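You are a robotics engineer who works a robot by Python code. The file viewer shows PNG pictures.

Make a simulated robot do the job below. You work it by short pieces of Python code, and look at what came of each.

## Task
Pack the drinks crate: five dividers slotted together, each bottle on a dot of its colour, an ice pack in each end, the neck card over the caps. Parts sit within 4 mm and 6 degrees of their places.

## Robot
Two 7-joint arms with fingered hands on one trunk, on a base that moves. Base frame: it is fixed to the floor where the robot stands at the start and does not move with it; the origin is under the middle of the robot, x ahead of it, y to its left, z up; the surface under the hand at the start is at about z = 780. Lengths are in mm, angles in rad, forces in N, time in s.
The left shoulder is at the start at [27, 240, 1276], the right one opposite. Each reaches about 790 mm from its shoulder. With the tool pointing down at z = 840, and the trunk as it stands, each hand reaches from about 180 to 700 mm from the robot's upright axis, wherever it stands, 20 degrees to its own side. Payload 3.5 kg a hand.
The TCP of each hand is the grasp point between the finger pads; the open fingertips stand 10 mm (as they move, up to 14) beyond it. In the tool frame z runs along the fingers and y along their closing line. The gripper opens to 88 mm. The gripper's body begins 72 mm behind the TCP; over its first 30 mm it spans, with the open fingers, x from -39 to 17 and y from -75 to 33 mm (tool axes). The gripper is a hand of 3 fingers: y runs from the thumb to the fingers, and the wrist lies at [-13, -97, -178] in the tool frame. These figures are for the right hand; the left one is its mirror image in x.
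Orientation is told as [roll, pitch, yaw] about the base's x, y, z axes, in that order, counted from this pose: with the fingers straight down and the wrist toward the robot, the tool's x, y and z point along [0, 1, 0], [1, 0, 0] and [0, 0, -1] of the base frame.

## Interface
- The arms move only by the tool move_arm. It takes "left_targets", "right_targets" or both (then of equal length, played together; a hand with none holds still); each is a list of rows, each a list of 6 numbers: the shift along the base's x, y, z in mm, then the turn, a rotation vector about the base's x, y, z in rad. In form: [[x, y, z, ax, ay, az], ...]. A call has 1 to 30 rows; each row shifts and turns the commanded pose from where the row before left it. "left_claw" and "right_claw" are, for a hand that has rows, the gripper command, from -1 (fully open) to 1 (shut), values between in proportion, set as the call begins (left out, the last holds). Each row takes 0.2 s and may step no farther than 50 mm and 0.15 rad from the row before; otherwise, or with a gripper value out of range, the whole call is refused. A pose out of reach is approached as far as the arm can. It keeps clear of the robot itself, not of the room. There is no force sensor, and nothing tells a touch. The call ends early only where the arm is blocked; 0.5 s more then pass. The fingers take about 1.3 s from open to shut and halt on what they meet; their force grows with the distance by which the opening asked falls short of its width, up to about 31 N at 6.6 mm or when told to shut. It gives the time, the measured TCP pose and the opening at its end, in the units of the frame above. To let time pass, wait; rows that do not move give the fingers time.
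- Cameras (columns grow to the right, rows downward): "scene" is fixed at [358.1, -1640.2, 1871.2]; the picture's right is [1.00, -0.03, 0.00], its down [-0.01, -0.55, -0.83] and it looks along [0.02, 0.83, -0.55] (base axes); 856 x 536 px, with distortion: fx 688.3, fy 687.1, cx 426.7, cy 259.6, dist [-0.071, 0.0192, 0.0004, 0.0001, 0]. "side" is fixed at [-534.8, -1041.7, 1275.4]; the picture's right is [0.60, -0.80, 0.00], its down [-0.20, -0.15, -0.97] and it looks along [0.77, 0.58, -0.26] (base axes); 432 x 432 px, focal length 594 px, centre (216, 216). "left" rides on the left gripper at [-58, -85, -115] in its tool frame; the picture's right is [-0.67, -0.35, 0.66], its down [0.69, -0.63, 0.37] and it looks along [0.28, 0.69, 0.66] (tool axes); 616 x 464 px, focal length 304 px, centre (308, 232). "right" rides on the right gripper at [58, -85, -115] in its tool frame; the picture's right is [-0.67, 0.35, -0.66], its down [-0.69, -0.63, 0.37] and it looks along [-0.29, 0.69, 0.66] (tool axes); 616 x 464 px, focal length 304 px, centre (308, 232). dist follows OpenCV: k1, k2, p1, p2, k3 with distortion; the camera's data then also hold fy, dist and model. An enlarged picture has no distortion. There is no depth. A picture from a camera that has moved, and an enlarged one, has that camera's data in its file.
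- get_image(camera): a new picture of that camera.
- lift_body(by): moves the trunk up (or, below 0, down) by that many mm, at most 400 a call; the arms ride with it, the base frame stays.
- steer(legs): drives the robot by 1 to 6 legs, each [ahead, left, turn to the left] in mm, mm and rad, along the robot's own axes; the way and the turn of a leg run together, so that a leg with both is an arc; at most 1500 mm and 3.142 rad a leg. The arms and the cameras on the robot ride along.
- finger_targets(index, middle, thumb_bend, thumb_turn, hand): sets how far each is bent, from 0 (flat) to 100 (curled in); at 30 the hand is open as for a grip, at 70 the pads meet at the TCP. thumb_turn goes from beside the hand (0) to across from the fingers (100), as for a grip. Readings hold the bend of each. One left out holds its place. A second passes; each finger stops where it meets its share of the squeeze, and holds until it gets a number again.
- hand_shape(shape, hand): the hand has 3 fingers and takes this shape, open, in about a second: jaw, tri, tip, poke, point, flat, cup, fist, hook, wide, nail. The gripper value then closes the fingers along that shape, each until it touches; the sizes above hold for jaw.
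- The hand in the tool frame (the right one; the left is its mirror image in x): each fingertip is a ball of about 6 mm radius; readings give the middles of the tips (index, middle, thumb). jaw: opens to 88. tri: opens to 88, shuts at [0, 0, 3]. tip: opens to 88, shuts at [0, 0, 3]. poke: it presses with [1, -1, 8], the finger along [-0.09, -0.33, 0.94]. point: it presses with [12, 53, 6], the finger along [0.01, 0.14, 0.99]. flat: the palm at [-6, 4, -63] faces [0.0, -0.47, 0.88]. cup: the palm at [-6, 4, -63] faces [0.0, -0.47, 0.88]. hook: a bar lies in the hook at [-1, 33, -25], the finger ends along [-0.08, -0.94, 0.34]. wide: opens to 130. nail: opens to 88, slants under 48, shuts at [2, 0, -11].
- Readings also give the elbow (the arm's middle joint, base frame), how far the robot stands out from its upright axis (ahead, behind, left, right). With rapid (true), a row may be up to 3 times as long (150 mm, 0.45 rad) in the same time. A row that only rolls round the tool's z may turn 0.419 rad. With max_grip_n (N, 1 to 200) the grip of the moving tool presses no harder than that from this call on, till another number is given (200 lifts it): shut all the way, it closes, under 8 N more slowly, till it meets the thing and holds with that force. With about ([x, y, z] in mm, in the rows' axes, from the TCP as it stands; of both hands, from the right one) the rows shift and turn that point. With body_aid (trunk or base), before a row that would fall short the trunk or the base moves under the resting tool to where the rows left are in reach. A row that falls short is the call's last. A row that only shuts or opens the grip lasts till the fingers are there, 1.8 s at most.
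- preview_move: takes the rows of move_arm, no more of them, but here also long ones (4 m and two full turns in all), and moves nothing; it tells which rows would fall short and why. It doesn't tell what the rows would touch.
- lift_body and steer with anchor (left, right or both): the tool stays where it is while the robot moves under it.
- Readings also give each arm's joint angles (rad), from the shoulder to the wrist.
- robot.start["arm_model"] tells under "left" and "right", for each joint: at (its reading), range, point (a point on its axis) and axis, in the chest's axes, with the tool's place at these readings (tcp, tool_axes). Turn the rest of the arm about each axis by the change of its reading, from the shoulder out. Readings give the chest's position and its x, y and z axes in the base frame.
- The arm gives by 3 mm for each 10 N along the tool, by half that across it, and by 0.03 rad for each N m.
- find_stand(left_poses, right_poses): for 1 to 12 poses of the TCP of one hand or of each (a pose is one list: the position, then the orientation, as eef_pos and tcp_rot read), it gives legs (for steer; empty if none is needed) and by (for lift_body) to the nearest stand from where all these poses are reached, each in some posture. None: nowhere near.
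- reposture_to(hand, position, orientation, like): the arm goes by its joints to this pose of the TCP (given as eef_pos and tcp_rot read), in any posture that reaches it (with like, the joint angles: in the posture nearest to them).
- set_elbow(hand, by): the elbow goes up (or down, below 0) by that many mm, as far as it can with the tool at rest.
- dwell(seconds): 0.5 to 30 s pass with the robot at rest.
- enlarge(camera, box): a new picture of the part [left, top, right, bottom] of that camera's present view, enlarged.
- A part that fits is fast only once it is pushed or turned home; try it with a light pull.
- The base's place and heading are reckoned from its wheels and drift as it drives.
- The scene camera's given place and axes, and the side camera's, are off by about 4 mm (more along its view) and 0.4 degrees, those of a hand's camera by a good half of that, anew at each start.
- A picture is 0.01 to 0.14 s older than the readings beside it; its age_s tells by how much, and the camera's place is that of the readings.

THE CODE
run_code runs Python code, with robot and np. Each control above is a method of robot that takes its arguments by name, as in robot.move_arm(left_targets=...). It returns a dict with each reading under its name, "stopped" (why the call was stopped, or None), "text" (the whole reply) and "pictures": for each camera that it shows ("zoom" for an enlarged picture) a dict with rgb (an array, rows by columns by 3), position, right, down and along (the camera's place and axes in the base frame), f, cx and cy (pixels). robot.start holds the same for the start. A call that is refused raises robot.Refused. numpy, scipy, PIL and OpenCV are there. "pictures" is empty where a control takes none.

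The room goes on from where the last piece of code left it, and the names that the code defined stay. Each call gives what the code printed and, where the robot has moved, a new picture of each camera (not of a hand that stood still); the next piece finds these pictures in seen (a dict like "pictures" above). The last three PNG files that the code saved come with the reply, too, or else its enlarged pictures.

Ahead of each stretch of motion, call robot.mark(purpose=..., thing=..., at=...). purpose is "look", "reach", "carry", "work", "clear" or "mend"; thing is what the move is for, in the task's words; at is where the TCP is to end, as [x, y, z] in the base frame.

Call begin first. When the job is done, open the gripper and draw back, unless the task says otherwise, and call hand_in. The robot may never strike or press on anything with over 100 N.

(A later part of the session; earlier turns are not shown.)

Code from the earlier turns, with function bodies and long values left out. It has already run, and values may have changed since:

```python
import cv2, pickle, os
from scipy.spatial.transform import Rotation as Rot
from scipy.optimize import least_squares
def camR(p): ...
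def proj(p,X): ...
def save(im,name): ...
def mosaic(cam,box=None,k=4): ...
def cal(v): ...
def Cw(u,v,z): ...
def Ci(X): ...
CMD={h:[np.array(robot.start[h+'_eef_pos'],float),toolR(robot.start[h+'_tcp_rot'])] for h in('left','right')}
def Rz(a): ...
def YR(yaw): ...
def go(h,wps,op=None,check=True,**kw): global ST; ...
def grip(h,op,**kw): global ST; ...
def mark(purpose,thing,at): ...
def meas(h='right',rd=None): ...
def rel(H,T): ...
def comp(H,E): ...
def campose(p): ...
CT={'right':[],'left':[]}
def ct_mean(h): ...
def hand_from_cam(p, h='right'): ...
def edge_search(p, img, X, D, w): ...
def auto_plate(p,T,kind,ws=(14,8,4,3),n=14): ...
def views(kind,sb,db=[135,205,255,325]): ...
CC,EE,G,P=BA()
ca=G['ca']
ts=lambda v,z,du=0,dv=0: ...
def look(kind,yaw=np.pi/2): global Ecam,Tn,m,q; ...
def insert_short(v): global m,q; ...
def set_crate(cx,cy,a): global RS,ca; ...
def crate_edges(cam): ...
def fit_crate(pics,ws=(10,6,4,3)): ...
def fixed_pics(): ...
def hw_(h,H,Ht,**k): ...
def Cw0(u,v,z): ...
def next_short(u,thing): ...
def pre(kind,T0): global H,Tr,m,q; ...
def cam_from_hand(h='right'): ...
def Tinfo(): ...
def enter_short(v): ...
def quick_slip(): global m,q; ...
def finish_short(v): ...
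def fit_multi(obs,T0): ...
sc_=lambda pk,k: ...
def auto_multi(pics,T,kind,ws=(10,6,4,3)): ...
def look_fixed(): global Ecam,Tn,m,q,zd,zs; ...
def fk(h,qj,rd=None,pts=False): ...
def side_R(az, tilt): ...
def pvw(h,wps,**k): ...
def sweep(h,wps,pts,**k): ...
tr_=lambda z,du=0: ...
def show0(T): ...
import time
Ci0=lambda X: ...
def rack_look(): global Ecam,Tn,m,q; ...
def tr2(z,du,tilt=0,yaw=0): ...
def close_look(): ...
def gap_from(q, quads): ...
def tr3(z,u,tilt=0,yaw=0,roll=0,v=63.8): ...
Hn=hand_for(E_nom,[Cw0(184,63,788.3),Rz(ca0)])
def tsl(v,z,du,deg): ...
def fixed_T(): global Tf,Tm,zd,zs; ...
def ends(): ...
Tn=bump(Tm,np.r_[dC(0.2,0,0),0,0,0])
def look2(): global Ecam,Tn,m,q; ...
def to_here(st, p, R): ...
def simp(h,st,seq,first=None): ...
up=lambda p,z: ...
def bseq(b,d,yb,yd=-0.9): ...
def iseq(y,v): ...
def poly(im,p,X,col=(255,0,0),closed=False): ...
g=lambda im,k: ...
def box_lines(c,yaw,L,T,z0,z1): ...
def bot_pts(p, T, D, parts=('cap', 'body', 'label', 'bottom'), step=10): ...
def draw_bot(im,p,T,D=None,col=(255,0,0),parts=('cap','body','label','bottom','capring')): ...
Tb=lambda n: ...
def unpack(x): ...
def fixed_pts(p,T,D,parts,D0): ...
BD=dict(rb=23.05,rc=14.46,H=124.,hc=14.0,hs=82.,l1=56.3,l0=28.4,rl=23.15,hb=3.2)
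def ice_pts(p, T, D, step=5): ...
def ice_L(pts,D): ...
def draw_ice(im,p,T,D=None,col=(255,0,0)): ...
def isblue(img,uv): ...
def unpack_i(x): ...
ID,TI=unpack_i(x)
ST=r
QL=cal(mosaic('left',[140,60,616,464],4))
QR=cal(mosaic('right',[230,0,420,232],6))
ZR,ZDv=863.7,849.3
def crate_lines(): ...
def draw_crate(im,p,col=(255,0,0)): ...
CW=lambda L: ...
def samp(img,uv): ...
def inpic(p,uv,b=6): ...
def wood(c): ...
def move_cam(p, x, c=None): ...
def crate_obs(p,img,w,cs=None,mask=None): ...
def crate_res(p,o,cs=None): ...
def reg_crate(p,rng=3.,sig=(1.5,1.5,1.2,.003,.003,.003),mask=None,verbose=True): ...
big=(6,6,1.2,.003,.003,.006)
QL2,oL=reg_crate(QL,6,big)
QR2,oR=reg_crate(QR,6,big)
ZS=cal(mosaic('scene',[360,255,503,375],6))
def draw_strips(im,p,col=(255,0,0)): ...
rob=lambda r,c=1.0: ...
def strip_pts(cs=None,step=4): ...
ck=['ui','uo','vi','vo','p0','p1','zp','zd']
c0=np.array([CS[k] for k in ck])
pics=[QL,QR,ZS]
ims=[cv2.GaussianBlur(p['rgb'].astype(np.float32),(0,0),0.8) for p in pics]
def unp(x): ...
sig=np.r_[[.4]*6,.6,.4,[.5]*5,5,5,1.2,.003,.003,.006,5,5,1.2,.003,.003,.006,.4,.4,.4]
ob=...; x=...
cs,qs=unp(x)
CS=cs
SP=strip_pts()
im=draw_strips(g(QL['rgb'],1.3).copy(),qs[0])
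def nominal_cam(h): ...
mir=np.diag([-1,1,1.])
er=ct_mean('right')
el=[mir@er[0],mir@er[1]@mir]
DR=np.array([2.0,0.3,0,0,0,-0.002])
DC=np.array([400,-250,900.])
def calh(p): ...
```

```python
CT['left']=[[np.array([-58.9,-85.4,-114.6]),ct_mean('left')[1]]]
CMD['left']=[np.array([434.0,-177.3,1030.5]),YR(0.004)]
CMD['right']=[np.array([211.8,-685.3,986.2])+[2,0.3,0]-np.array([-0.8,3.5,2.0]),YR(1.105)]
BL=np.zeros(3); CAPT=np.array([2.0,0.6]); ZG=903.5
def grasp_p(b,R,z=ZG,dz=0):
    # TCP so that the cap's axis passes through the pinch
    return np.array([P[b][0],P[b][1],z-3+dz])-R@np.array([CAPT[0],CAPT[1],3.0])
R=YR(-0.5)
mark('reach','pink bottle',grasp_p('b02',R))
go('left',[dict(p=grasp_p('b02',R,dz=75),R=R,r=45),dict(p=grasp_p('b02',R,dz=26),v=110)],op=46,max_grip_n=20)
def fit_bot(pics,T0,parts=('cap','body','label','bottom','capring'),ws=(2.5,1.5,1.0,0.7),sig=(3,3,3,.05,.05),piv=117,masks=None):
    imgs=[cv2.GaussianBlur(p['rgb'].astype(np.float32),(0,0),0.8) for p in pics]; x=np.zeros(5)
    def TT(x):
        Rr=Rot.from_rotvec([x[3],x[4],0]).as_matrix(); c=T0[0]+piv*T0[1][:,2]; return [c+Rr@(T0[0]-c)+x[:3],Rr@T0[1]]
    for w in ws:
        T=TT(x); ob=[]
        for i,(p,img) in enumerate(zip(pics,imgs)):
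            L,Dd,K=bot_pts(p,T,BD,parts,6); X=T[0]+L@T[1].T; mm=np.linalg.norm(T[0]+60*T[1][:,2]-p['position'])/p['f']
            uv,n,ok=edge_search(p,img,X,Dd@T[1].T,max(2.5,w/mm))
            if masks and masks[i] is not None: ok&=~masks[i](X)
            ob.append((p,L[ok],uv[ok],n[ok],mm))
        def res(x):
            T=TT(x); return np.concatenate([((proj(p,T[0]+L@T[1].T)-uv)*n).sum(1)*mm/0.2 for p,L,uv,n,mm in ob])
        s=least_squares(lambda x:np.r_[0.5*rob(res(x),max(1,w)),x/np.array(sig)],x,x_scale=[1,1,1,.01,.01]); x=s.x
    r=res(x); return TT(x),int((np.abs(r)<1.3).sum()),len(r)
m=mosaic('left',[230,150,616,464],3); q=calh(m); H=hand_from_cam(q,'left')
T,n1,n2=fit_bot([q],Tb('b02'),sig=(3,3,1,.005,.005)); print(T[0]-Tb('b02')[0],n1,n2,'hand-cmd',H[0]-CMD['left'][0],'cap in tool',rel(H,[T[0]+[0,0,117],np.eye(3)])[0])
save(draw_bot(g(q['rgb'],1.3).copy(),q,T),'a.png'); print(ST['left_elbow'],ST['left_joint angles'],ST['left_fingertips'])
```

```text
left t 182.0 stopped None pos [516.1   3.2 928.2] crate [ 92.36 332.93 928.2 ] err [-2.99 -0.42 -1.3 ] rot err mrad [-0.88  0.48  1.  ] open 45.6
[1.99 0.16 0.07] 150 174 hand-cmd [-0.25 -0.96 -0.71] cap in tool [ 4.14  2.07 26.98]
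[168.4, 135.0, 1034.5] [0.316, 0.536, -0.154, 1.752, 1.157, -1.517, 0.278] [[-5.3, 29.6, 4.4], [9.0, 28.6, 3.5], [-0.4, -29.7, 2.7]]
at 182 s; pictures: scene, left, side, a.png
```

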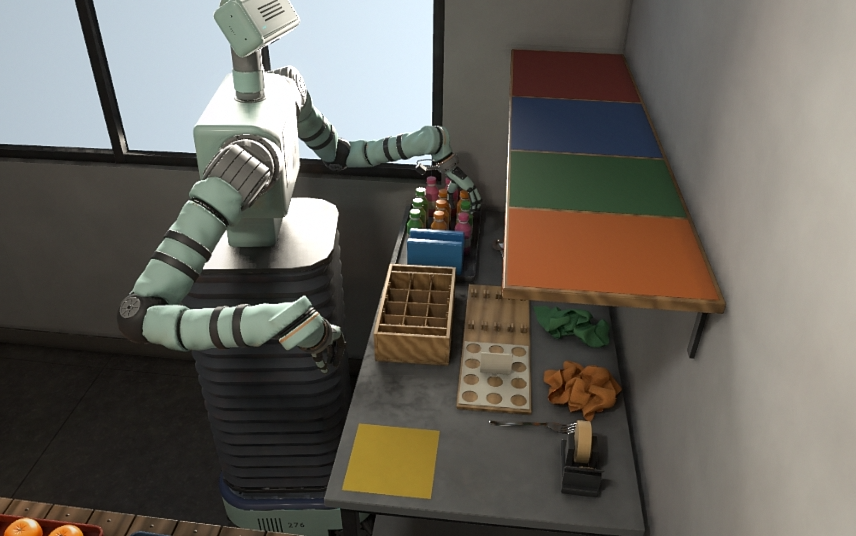

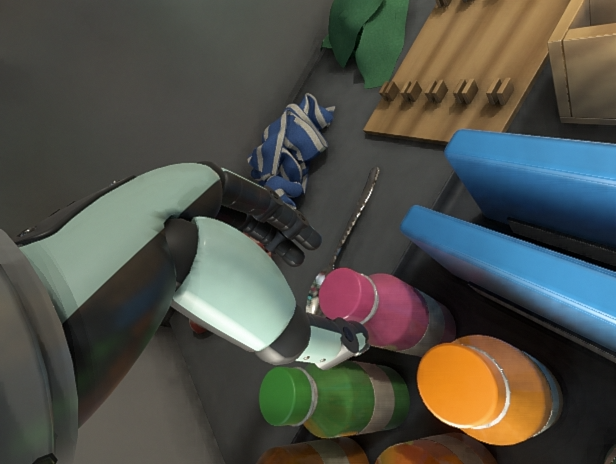

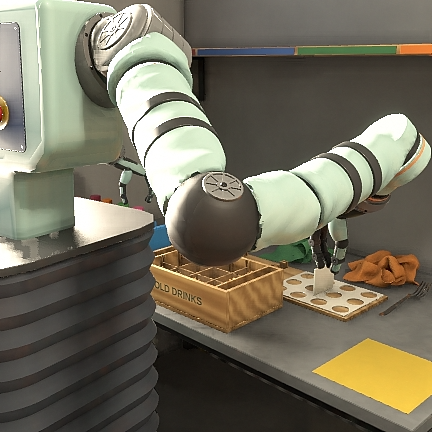

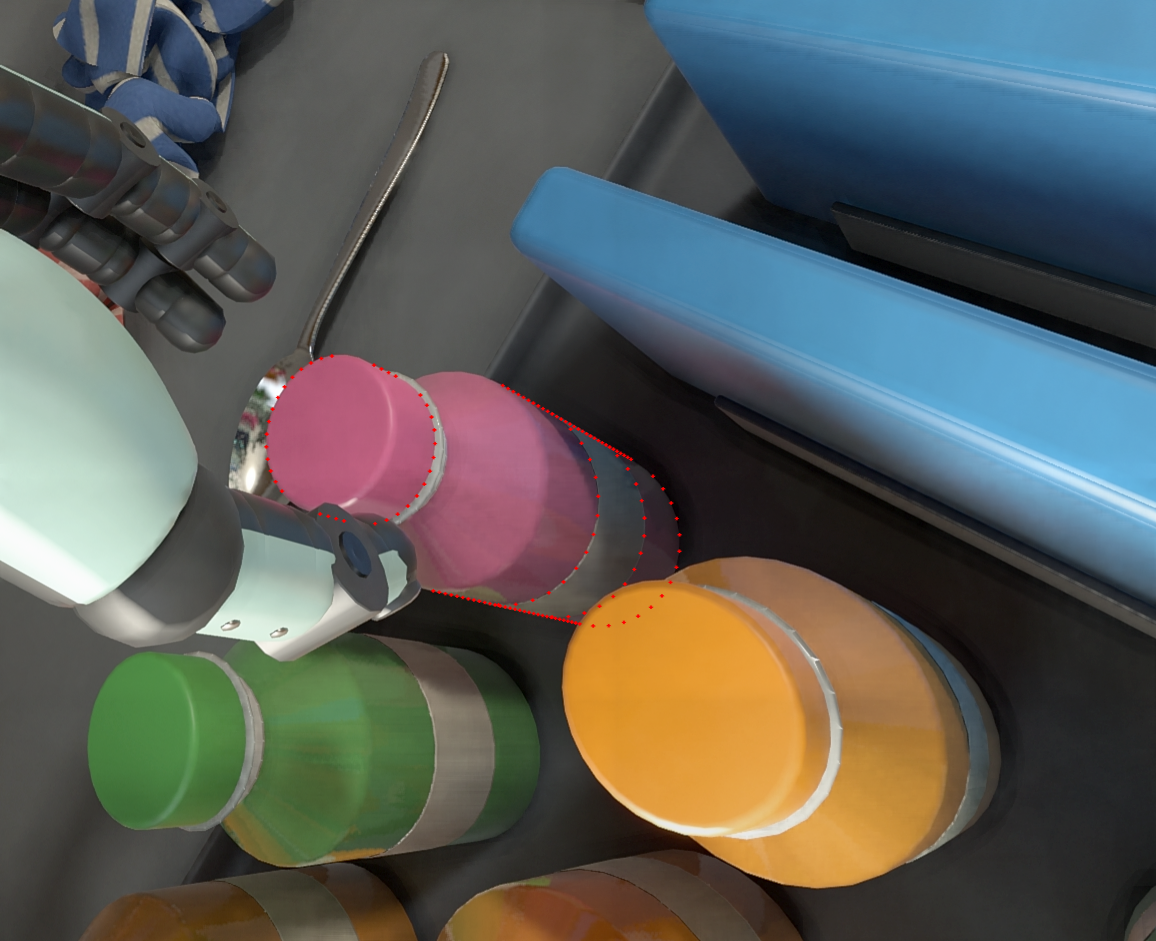

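```python
tp=H[0]+np.array([[-5,29.3,3.8],[9,29,3.5],[0,-29.6,2.5]])@H[1].T; print(proj(q,tp))
im=g(q['rgb'],1.5).copy()
for X in tp:
    u=proj(q,X); r_=6*q['f']/((X-q['position'])@camR(q)[2]); cv2.circle(im,(int(u[0]*16),int(u[1]*16)),int(r_*16),(255,0,0),1,cv2.LINE_AA,4)
save(cv2.resize(im[150:680,50:480],None,fx=2,fy=2,interpolation=cv2.INTER_CUBIC),'a.png')
```

```text
[[244.81 269.03]
 [195.51 319.33]
 [363.19 554.3 ]]
at 182 s; pictures: a.png
```

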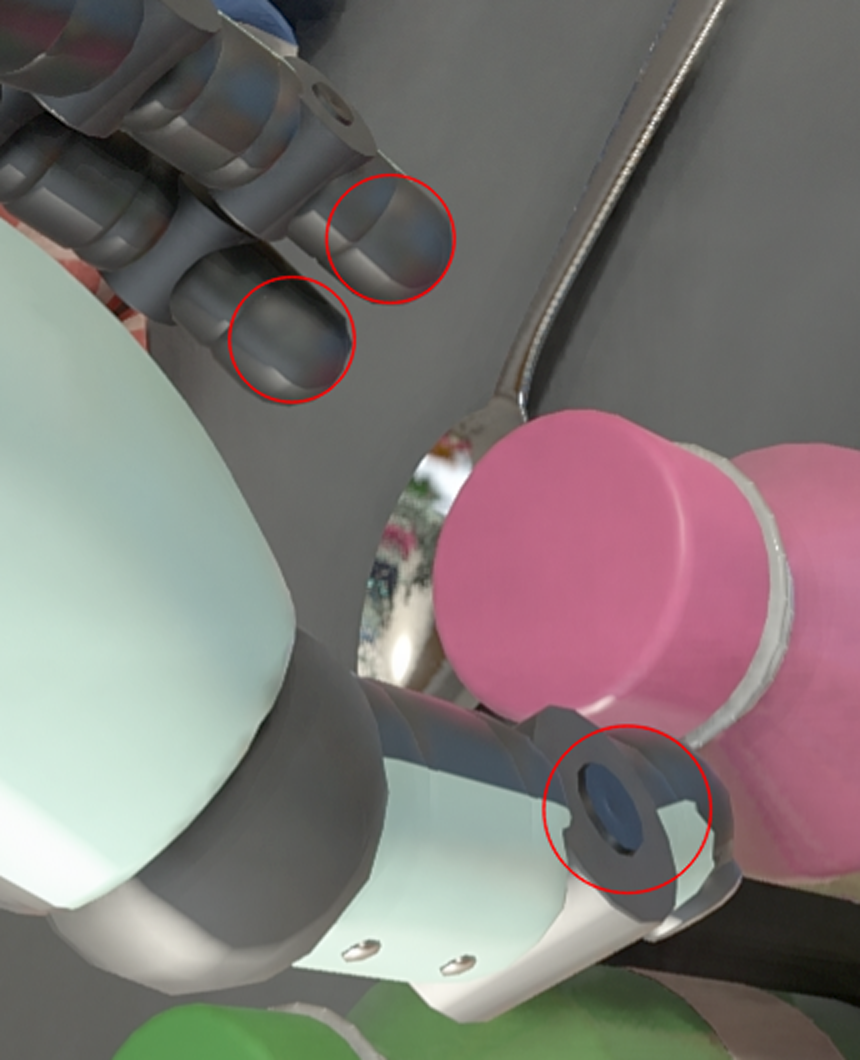

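```python
c=rel(H,[T[0]+[0,0,117],np.eye(3)])[0]; d=H[1]@(c-[2,0.6,2.3]); BL=-np.r_[d[:2],d[2]+26]; print(d,BL)
go('left',[dict(p=CMD['left'][0]+d,v=70)],acc=300)
grip('left',0,max_grip_n=20)
m=mosaic('left',[230,150,616,464],3); q=calh(m); H=hand_from_cam(q,'left')
T,n1,n2=fit_bot([q],Tb('b02'),parts=('body','label','bottom','capring'),sig=(3,3,1,.03,.03)); EB=rel(H,T)
def tilt(T): return np.degrees(Rz(-ca)@T[1][:,2])[:2]
print(T[0]-Tb('b02')[0],tilt(T),n1,n2,'hand-cmd',H[0]-CMD['left'][0],'cap in tool',rel(H,[T[0]+117*T[1][:,2],np.eye(3)])[0])
save(draw_bot(g(q['rgb'],1.3).copy(),q,T),'a.png')
```

```text
[  2.24   1.13 -24.68] [-2.24 -1.13 -1.32]
left t 182.9 stopped None pos [519.9   5.4 905.9] crate [ 95.88 335.55 905.9 ] err [-1.44  0.66  1.08] rot err mrad [-2.63  1.44 -1.  ] open 45.6
left t 184.4 stopped None pos [520.    5.5 906.3] crate [ 95.97 335.66 906.3 ] err [-1.34  0.76  1.48] rot err mrad [-0.88  0.48  1.  ] open 20.9
  tips [[-5.3, 14.9, 3.5], [9.2, 14.3, 3.8], [0.8, -20.6, 2.7]]
[ 2.67 -1.13 -0.21] [-2.13  0.64] 109 121 hand-cmd [ 1.82 -0.71  0.18] cap in tool [-0.43 -4.41  3.57]
at 184 s; pictures: scene, left, side, a.png
```

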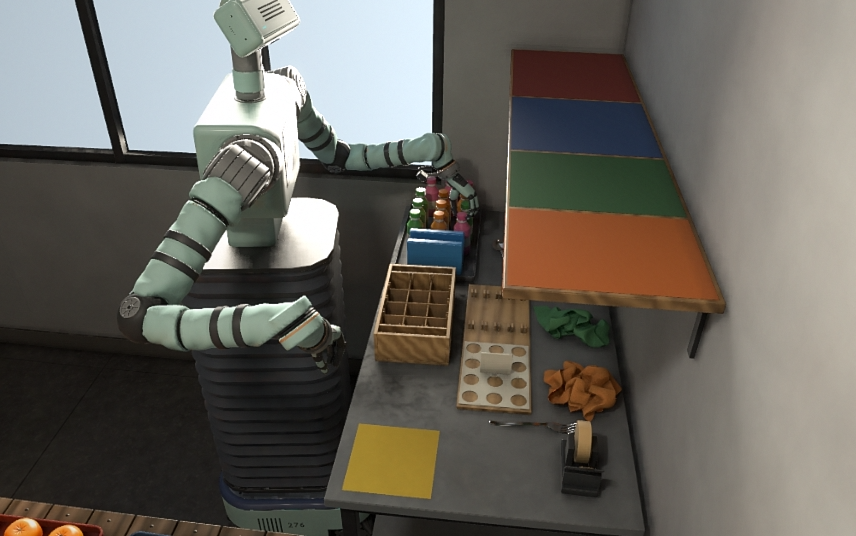

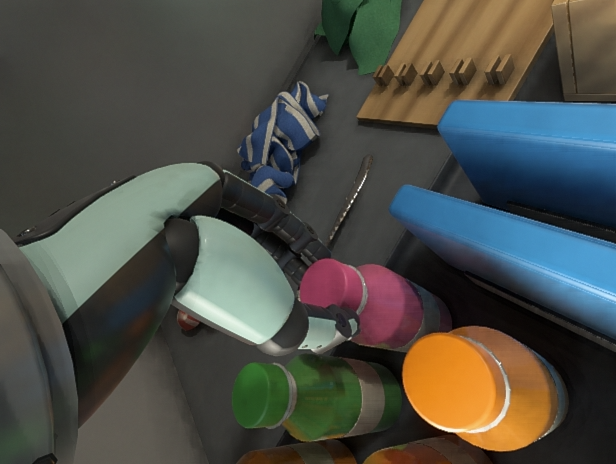

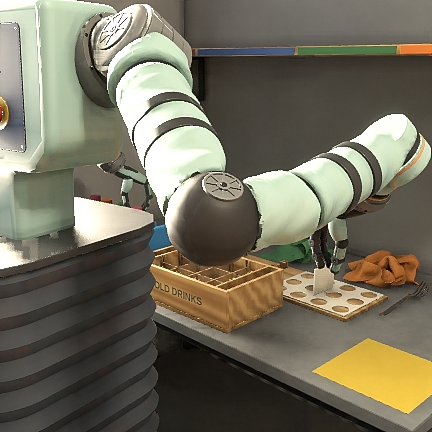

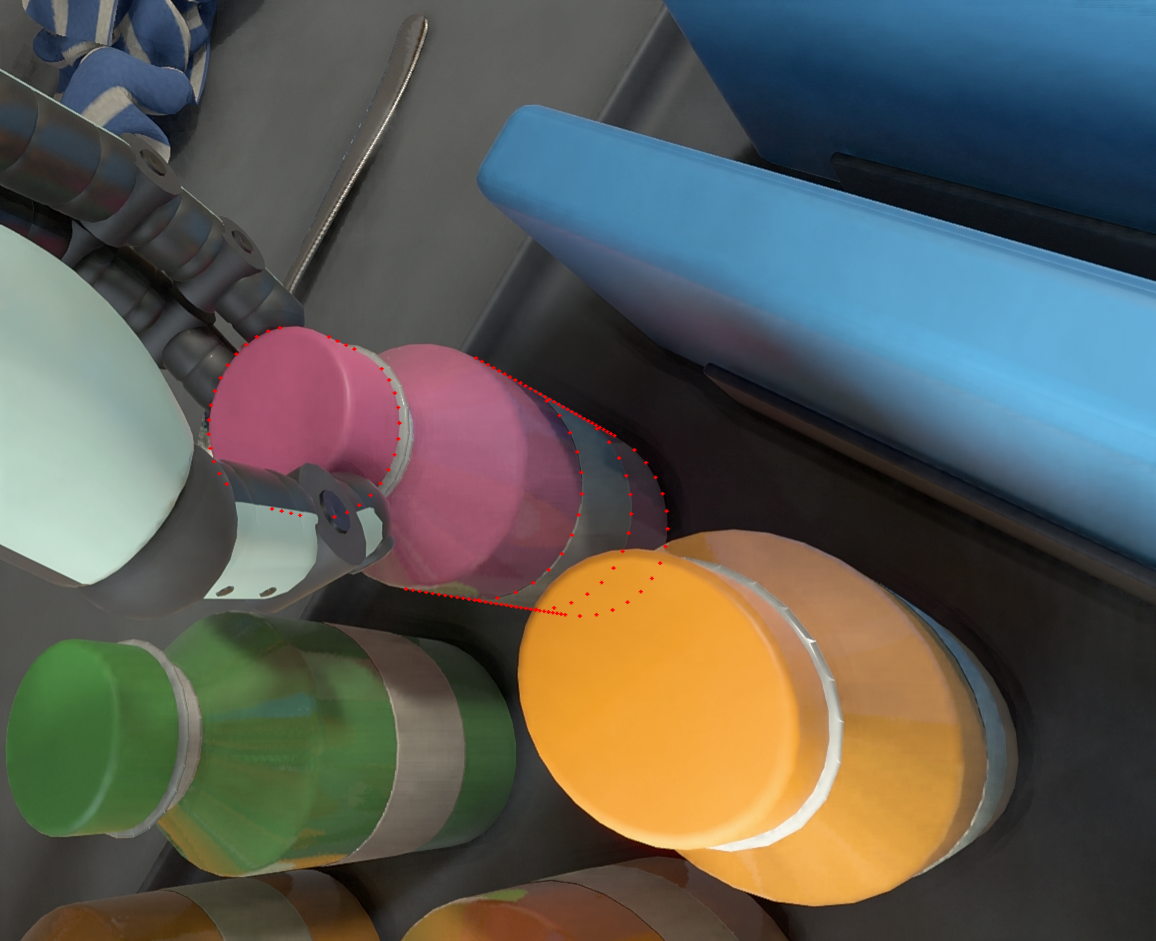

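```python
COL={'d00':'orange','d01':'pink','d02':'green','d10':'green','d11':'pink','d12':'orange','d20':'pink','d21':'orange','d22':'green','d30':'orange','d31':'green','d32':'pink',
     'b00':'green','b10':'green','b20':'green','b30':'pink','b01':'orange','b11':'orange','b21':'orange','b31':'pink','b02':'pink','b12':'green','b22':'orange','b32':'pink'}
ue=[(-78.1,-28+CS['L'][0]),(-25+CS['L'][0],25+CS['L'][1]),(28+CS['L'][1],78.1)]; ve=[(54.5+CS['S'][2],104.8),(1.5+CS['S'][1],51.5+CS['S'][2]),(-51.5+CS['S'][0],-1.5+CS['S'][1]),(-104.8,-54.5+CS['S'][0])]
def cell(d,z): return Cw(np.mean(ue[int(d[2])]),np.mean(ve[int(d[1])]),z)
def upright(R,E):
    # the least turn of the hand R that makes the held thing (E) upright
    a=R@E[1][:,2]; ax=np.cross(a,[0,0,1.]); return Rot.from_rotvec(ax/max(np.linalg.norm(ax),1e-9)*np.arcsin(np.linalg.norm(ax))).as_matrix()@R
BLC=np.zeros(3)
def carry_b(b,d,zl,Rd,via=None,r0=35):
    R1=upright(Rd,EB); hov=cell(d,870.5)-R1@EB[0]-BLC; p0=CMD['left'][0]
    wps=[dict(p=p0+[0,0,12],v=80,r=4),dict(p=up(p0,zl),r=r0)]+(via or [])+[dict(p=hov+[0,0,24],R=R1,r=22),dict(p=hov,v=90)]
    mark('carry',COL[b]+' bottle',cell(d,789.3)-R1@EB[0])
    go('left',wps); print(ST['left_elbow'],ST['left_joint angles'])
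Ecl=rel(campose(q),T)
carry_b('b02','d32',1027,YR(-0.9))
m=mosaic('left',[230,100,616,464],3); q=calh(m); T0=comp(campose(q),Ecl); print(Ci(T0[0]),tilt(T0))
save(draw_strips(draw_bot(g(q['rgb'],1.3).copy(),q,T0),q,(0,0,255)),'a.png')
mr=mosaic('right',[250,0,410,232],6); qr=calh(mr); save(draw_strips(draw_bot(g(qr['rgb'],1.3).copy(),qr,T0),qr,(0,0,255)),'b.png')
```

```text
left t 187.9 stopped None pos [ 431.2 -406.7  991.8] crate [ 54.9  -83.99 991.8 ] err [-1.94 -1.36  0.91] rot err mrad [ 4.32  3.49 -0.88] open 16.9
[317.9, -53.7, 1116.8] [1.012, 0.082, -1.011, 1.55, 1.084, -1.55, 0.967]
[ 53.97 -79.48 869.91] [ 0.08 -0.18]
at 188 s; pictures: scene, left, side, a.png, b.png
```

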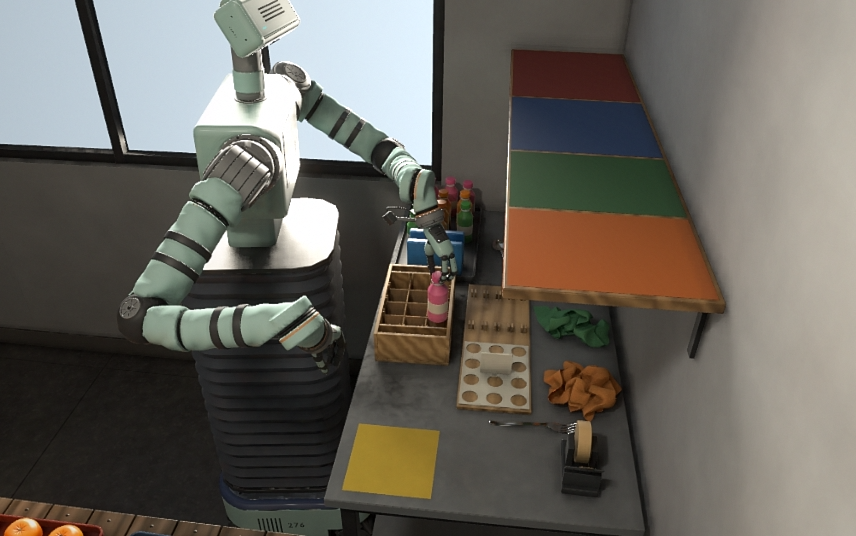

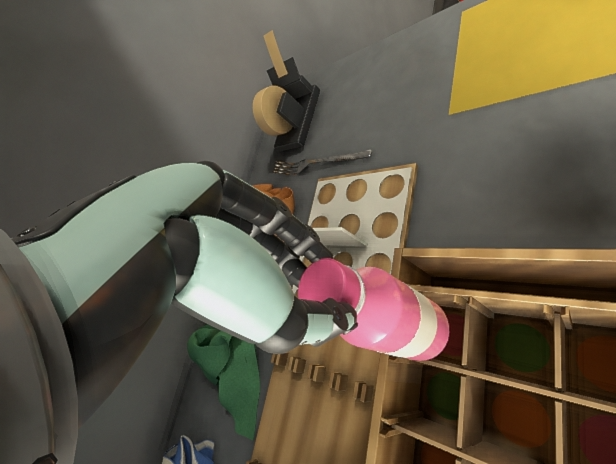

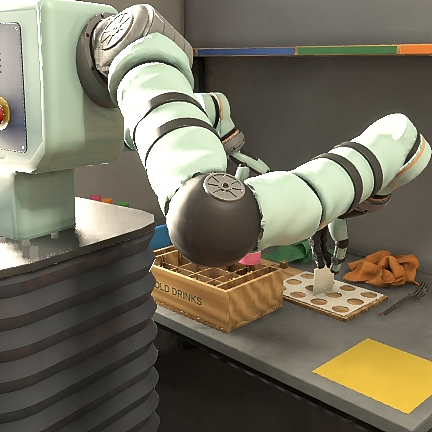

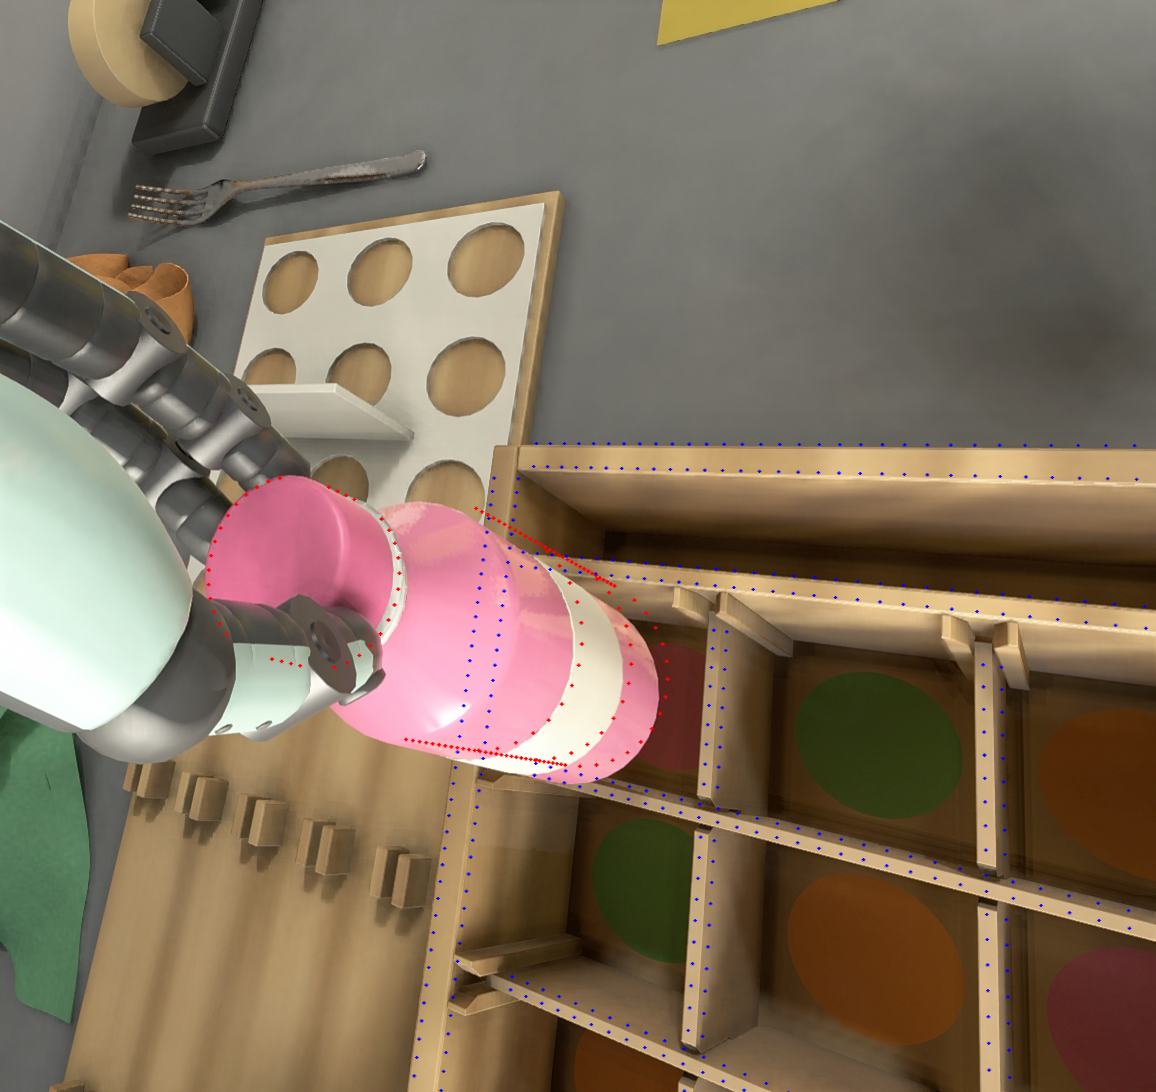

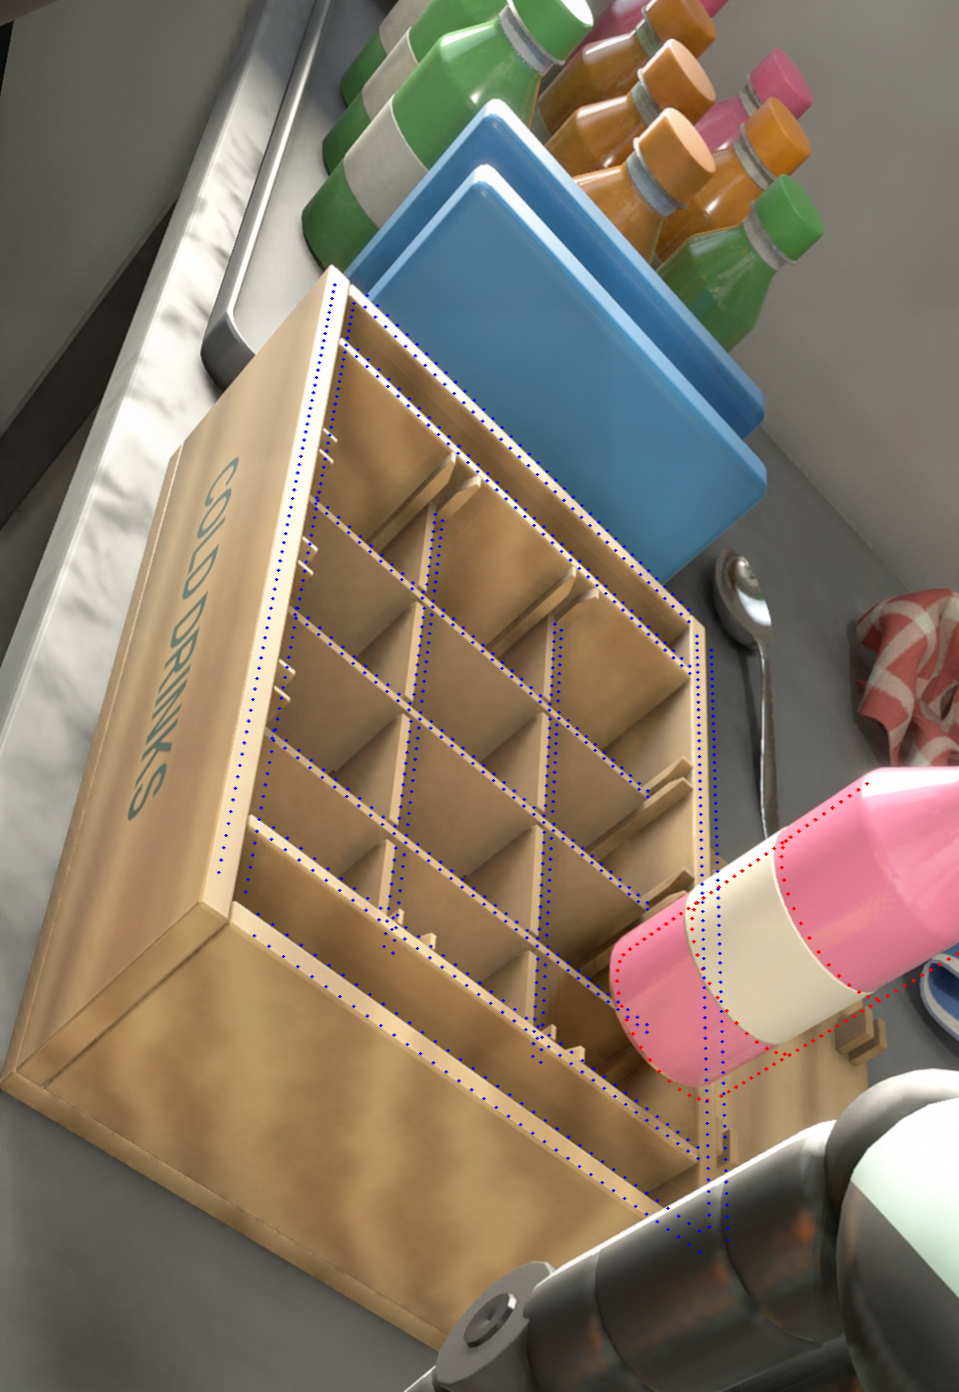

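```python
placed=[]
def cyl_mask(p,Ts,r=25.5):
    # points whose line of sight passes through one of the bottles Ts
    def f(X):
        out=np.zeros(len(X),bool); c=p['position']
        for T in Ts:
            t=np.linspace(0.01,1,70)[None,:,None]**2*0.6; Y=(X[:,None]+(c-X)[:,None]*t*min(1,400/np.linalg.norm(c-T[0]))-T[0])@T[1]
            rr=np.interp(Y[...,2],[-3,-2,84,104,126,127],[0,r,r,r-8,r-8,0]); out|=((np.hypot(Y[...,0],Y[...,1])<rr)).any(1)
        return out
    return f
def reg_crate(p,rng=3.,sig=(1.5,1.5,1.2,.003,.003,.003),mask=None,verbose=True):
    img=cv2.GaussianBlur(p['rgb'].astype(np.float32),(0,0),0.8); gr=img.mean(2); C,N,HW,K=SP
    vis=((CW(C)-p['position'])@camR(p)[2]>30)&inpic(p,proj(p,CW(C)),20)
    if mask is not None: vis&=~mask(CW(C))
    Xc,Xa,Xb=CW(C[vis]),CW((C+N*(HW+0.9)[:,None])[vis]),CW((C-N*(HW+0.9)[:,None])[vis]); best=(-1,)
    for dx in np.arange(-rng,rng+.1,.5):
        for dy in np.arange(-rng,rng+.1,.5):
            d=np.array([dx,dy,0]); c=samp(gr,proj(p,Xc-d)); sc=np.clip(c-np.maximum(samp(gr,proj(p,Xa-d)),samp(gr,proj(p,Xb-d))),0,30).sum()
            if sc>best[0]: best=(sc,d)
    x=np.r_[best[1],0,0,0]; pm=p['f']/np.median(np.linalg.norm(Xc-p['position'],axis=1))
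    for w in (1.3,0.9,0.7):
        o=crate_obs(move_cam(p,x),img,max(2.5,w*pm),mask=mask)
        s=least_squares(lambda x:np.r_[rob(crate_res(move_cam(p,x),o))*0.4,x/np.array(sig)],x,x_scale=[1,1,1,.003,.003,.003]); x=s.x
    q=move_cam(p,x); r=crate_res(q,o)
    if verbose: print(' ',p['cam'],'reg shift',x[:3].round(1),'mrad',(1000*x[3:]).round(1),'inl',(np.abs(r)<1.3).sum(),'of',len(r))
    return q
def hover_look(d,T0=None,show=True):
    global q,qr,qs_,Tn,Ecl,Hn
    q=calh(mosaic('left',[230,150,616,464],3)); T0=T0 or comp(campose(q),Ecl); others=[t for n,t in placed]
    q=reg_crate(q,3.5,mask=cyl_mask(q,others+[T0],28))
    qr=move_cam(calh(mosaic('right',[250,0,450,232],4)),np.array([1.,-0.5,-1,0,0,0])); qr=reg_crate(qr,4,sig=(2,2,1.5,.003,.003,.003),mask=cyl_mask(qr,others+[T0],28))
    qs_=cal(mosaic('scene',[360,235,503,345],6))
    T0=comp(campose(q),Ecl); pics=[q,qr,qs_]; mk=[cyl_mask(p,others,23.5) for p in pics]; res=[]
    for tx,ty in ((0,0),(.035,0),(-.035,0),(0,.035),(0,-.035)):
        Rr=Rot.from_rotvec([tx,ty,0]).as_matrix(); c=T0[0]+117*T0[1][:,2]
        res.append(fit_bot(pics,[c+Rr@(T0[0]-c),Rr@T0[1]],ws=(3,1.8,1.0,0.7),masks=mk))
    Tn,n1,n2=max(res,key=lambda r:r[1]); Ecl=rel(campose(q),Tn); Hn=hand_from_cam(q,'left')
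    e=Rz(-ca)@(Tn[0]-cell(d,0)); print('  fit',[r[1] for r in res],n2,'bottom off the cell',e.round(1),'tilt',tilt(Tn).round(2),'hand-cmd',(Hn[0]-CMD['left'][0]).round(1),'cap in tool',rel(Hn,[Tn[0]+117*Tn[1][:,2],np.eye(3)])[0].round(1))
    if show:
        ims=[]
        for p in pics:
            im=draw_strips(draw_bot(g(p['rgb'],1.2).copy(),p,Tn),p,(0,0,255)); c=proj(p,Tn[0]+50*Tn[1][:,2]); s=int(95*p['f']/np.linalg.norm(Tn[0]+50*Tn[1][:,2]-p['position']))
            ims.append(cv2.resize(cv2.getRectSubPix(im,(2*s,2*s),(float(c[0]),float(c[1]))),(600,600),interpolation=cv2.INTER_AREA))
        save(np.hstack(ims),'a.png')
    return e,n1/n2
t0=time.time(); hover_look('d32'); print(time.time()-t0, ST['left_fingertips'])
```

```text
left reg shift [-1.3 -0.9  0.5] mrad [-0.4  0.8 -1.1] inl 238 of 294
  right reg shift [ 1.2 -0.2  2.1] mrad [-0.8 -0.8 -0.2] inl 734 of 767
  fit [410, 415, 411, 416, 408] 573 bottom off the cell [  1.1   3.5 870.6] tilt [-0.14 -2.48] hand-cmd [-0.5 -1.5 -0.2] cap in tool [ 0.3 -3.6  3.3]
20.47326350212097 [[-5.3, 13.5, 4.2], [10.8, 14.5, 2.9], [-0.3, -19.0, 2.7]]
at 188 s; pictures: a.png
```

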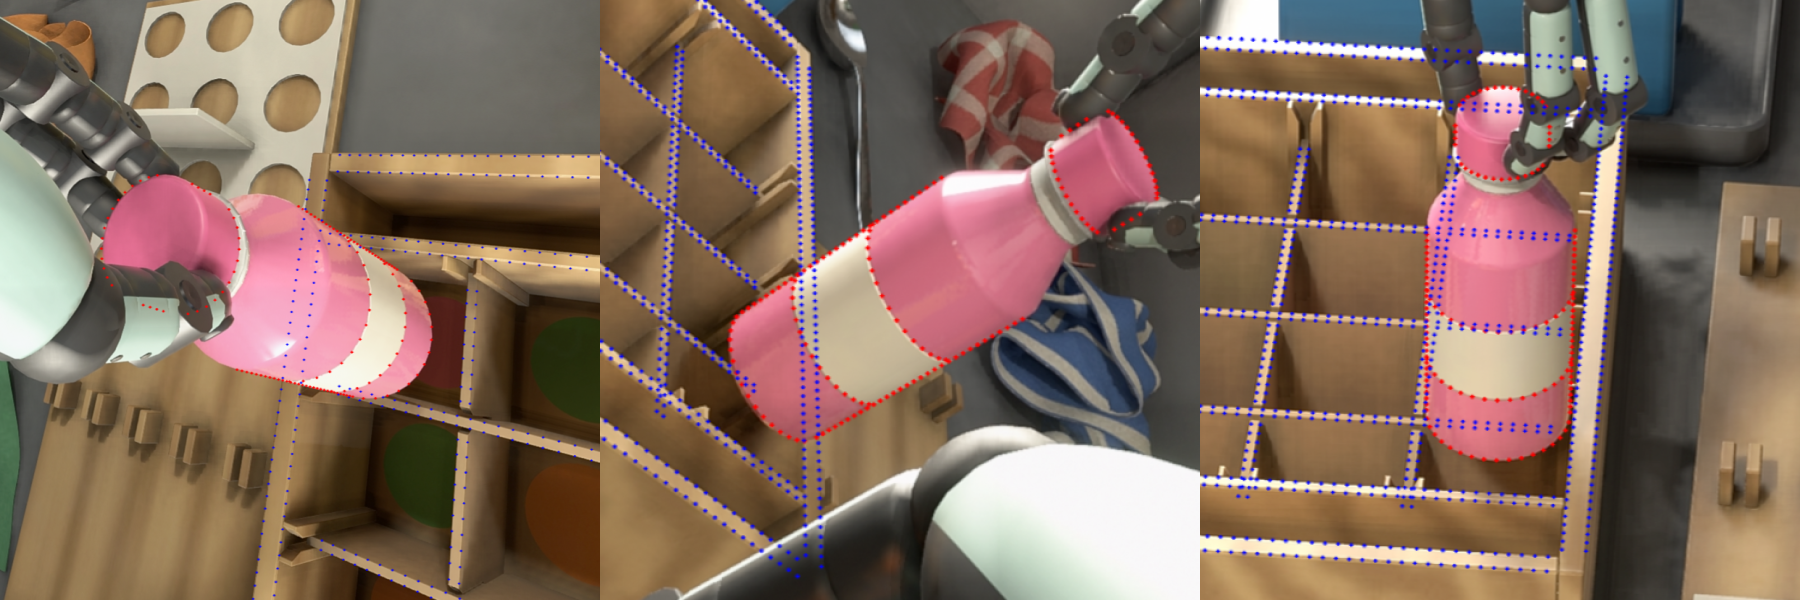

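```python
def bw(Tn,p,**k):
    E_=rel(CMD['left'],Tn); R=upright(CMD['left'][1],E_); return dict(p=np.array(p)-R@E_[0],R=R,**k)
go('left',[bw(Tn,cell('d32',867),v=30,r=2),bw(Tn,cell('d32',853),v=40)],acc=200)
hover_look('d32'); print(ST['left_fingertips'])
```

```text
left t 189.8 stopped None pos [ 431.3 -403.6  974.4] crate [ 54.65 -80.9  974.4 ] err [-1.28 -0.09  0.96] rot err mrad [ 2.95 -3.04  0.88] open 16.0
  left reg shift [-1.7 -0.1  0.3] mrad [ 0.2  1.1 -0.3] inl 216 of 278
  right reg shift [1.5 0.3 2.1] mrad [-0.9 -0.5 -0.4] inl 726 of 765
  fit [395, 387, 393, 393, 395] 568 bottom off the cell [ -1.6   0.6 853.2] tilt [0.71 0.33] hand-cmd [-0.2 -0.6  0.1] cap in tool [ 0.3 -4.   3.4]
[[-5.3, 13.5, 4.2], [8.5, 14.0, 2.5], [-0.3, -19.0, 2.7]]
at 190 s; pictures: scene, left, side, a.png
```

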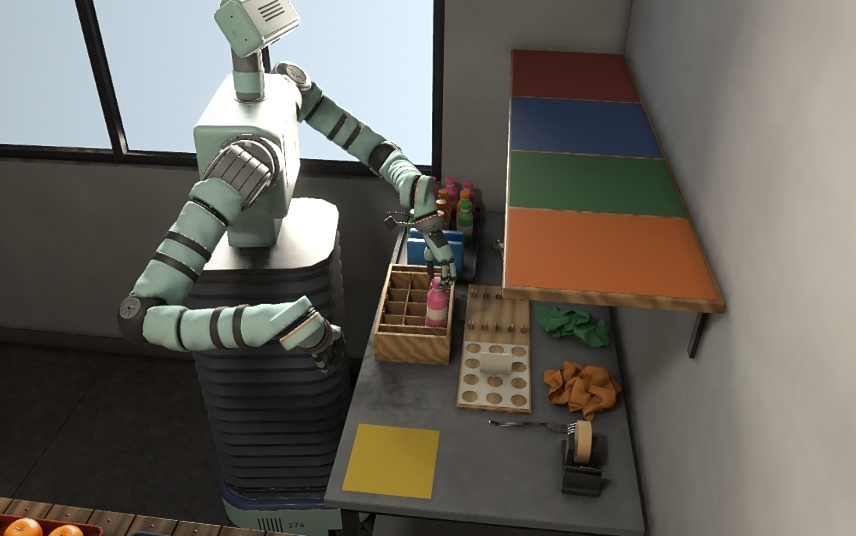

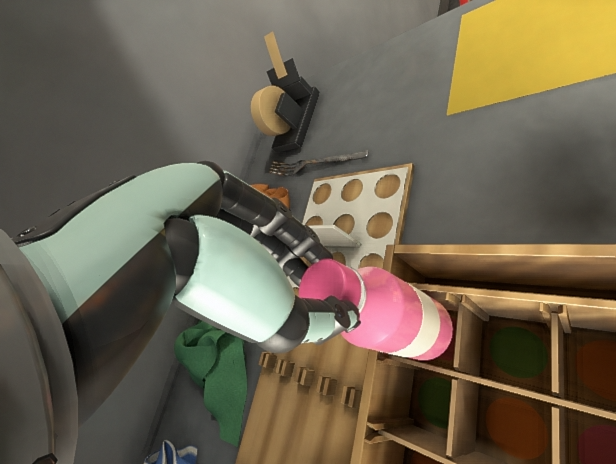

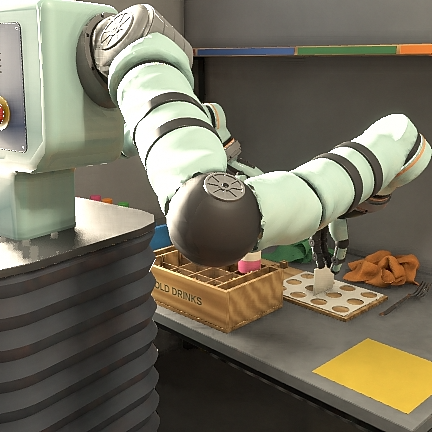

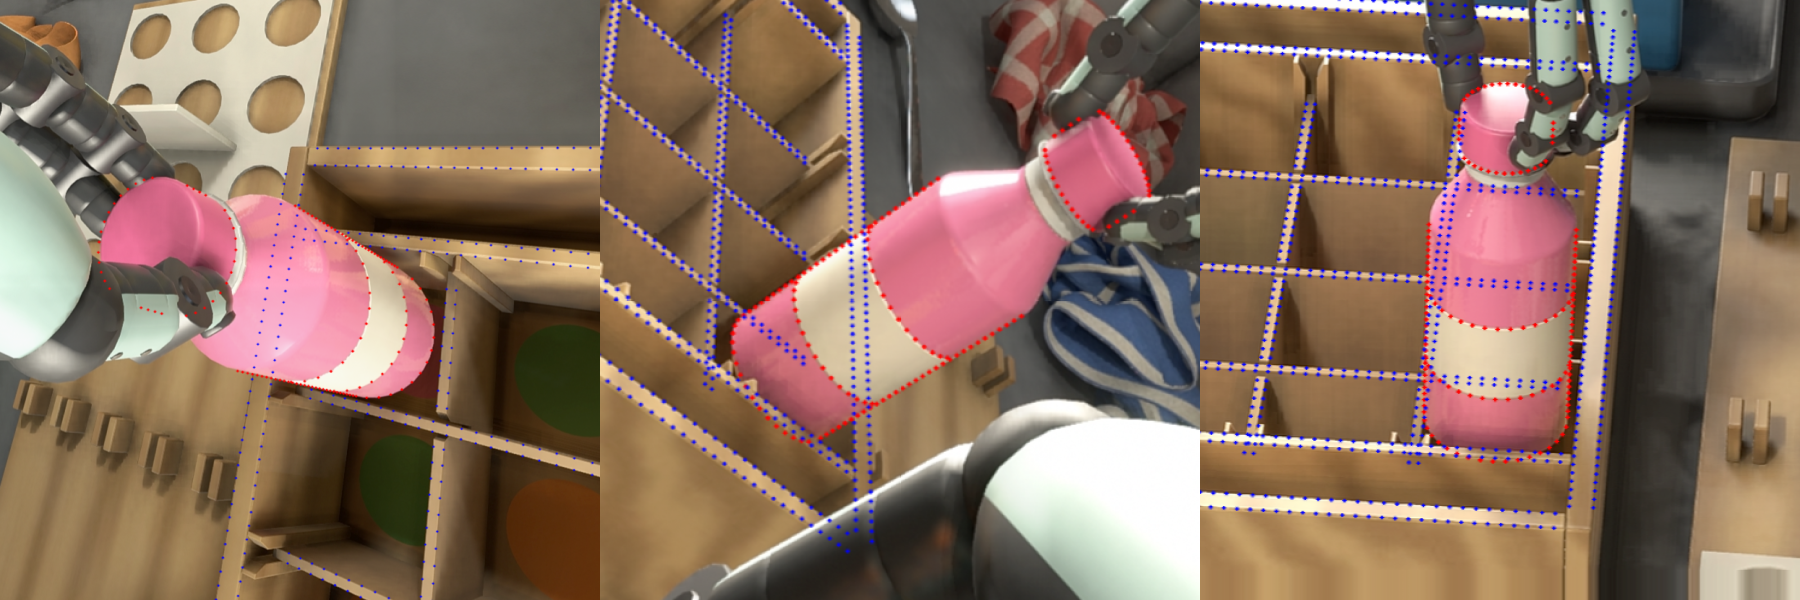

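```python
go('left',[bw(Tn,cell('d32',851.5),v=15,r=1),bw(Tn,cell('d32',838),v=30)],acc=150)
hover_look('d32')
```

```text
left t 191.0 stopped None pos [ 429.  -404.2  957.4] crate [ 52.43 -81.76 957.4 ] err [-3.53  0.56 -0.88] rot err mrad [1.24 1.73 0.82] open 16.3
  left reg shift [-0.6 -0.1 -0.5] mrad [0.2 1.  0.4] inl 203 of 264
  right reg shift [0.9 0.1 2.6] mrad [-1.5 -1.  -0.9] inl 697 of 753
  fit [392, 400, 395, 399, 393] 537 bottom off the cell [ -2.1   2.3 837.6] tilt [ 0.96 -0.1 ] hand-cmd [-0.8  1.4 -0.2] cap in tool [ 0.9 -3.7  3.5]
at 191 s; pictures: scene, left, side, a.png
```

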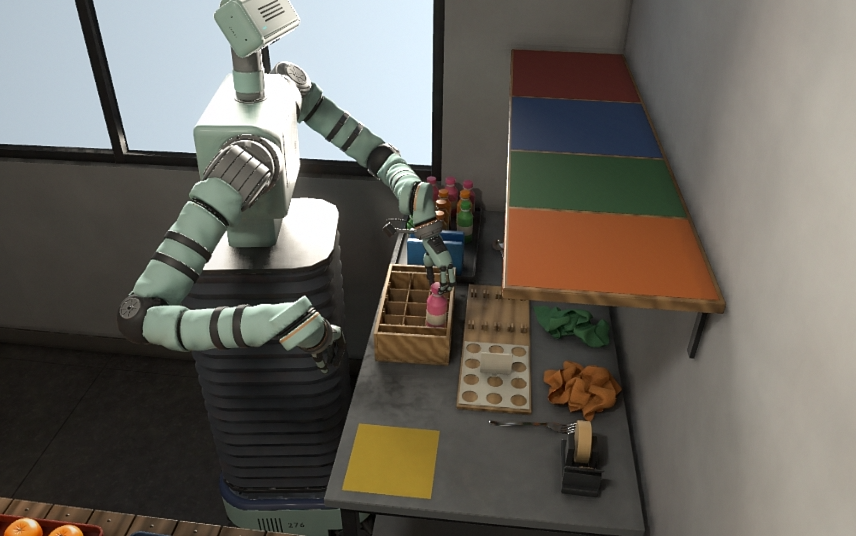

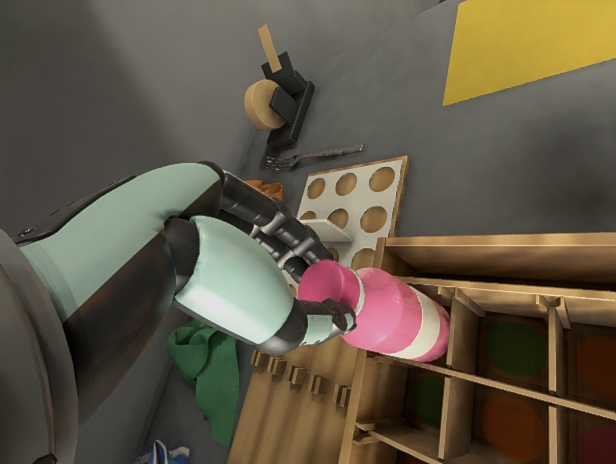

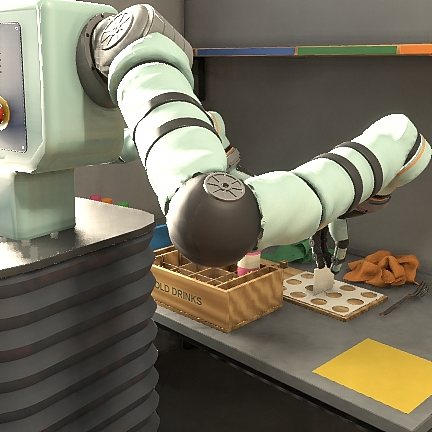

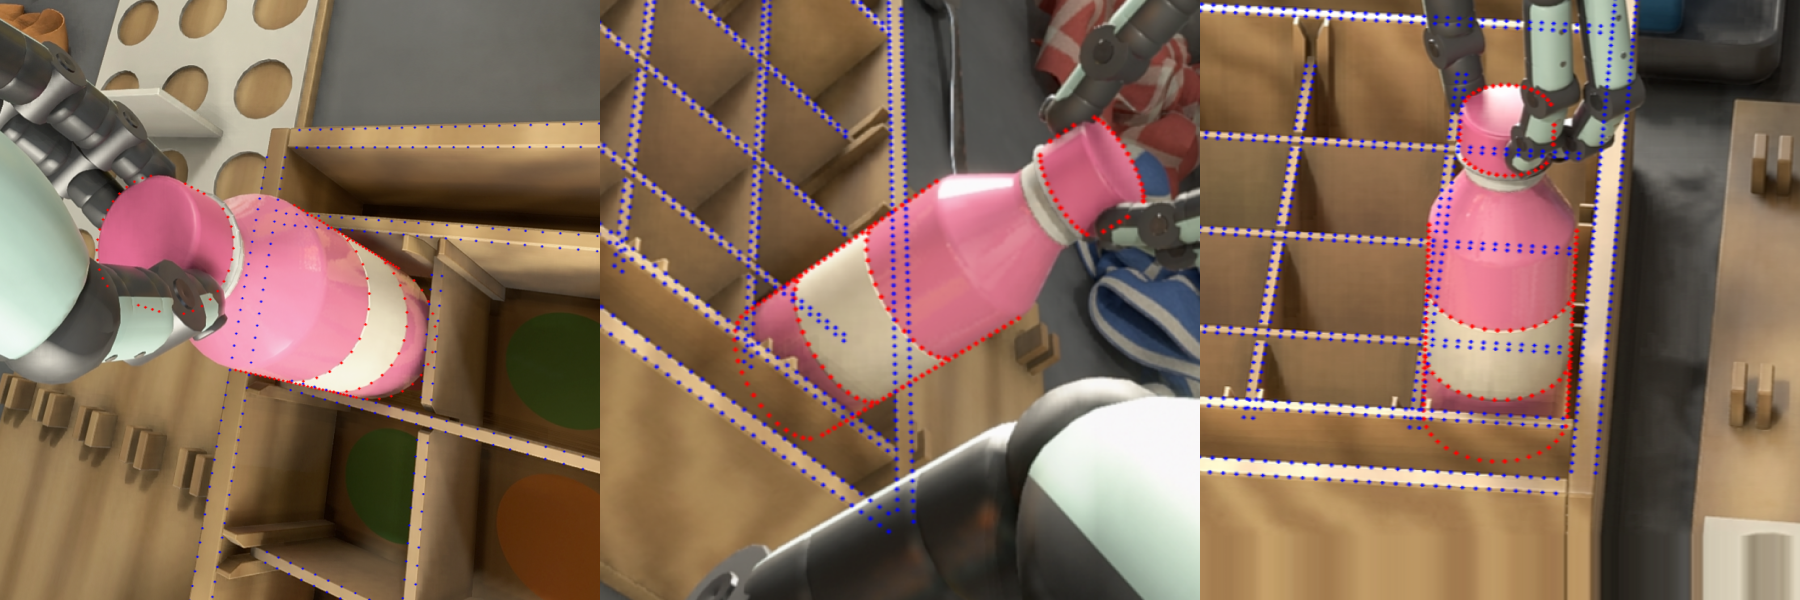

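```python
go('left',[bw(Tn,cell('d32',832),v=40,r=3),bw(Tn,cell('d32',793),v=70)],acc=250)
hover_look('d32')
```

```text
left t 192.4 stopped None pos [ 430.5 -405.2  912.1] crate [ 54.03 -82.58 912.1 ] err [-1.9   1.62 -1.71] rot err mrad [6.15 3.78 2.83] open 16.1
  left reg shift [-0.9 -0.1  0. ] mrad [-0.3  1.4  0.7] inl 169 of 245
  right reg shift [1.  0.2 2.5] mrad [-1.4 -0.8 -0.9] inl 724 of 782
  fit [145, 147, 198, 224, 162] 385 bottom off the cell [ -2.   -2.6 792. ] tilt [0.46 0.2 ] hand-cmd [ 0.2  0.9 -1.6] cap in tool [-1.9 -3.9  3.3]
at 192 s; pictures: scene, left, side, a.png
```

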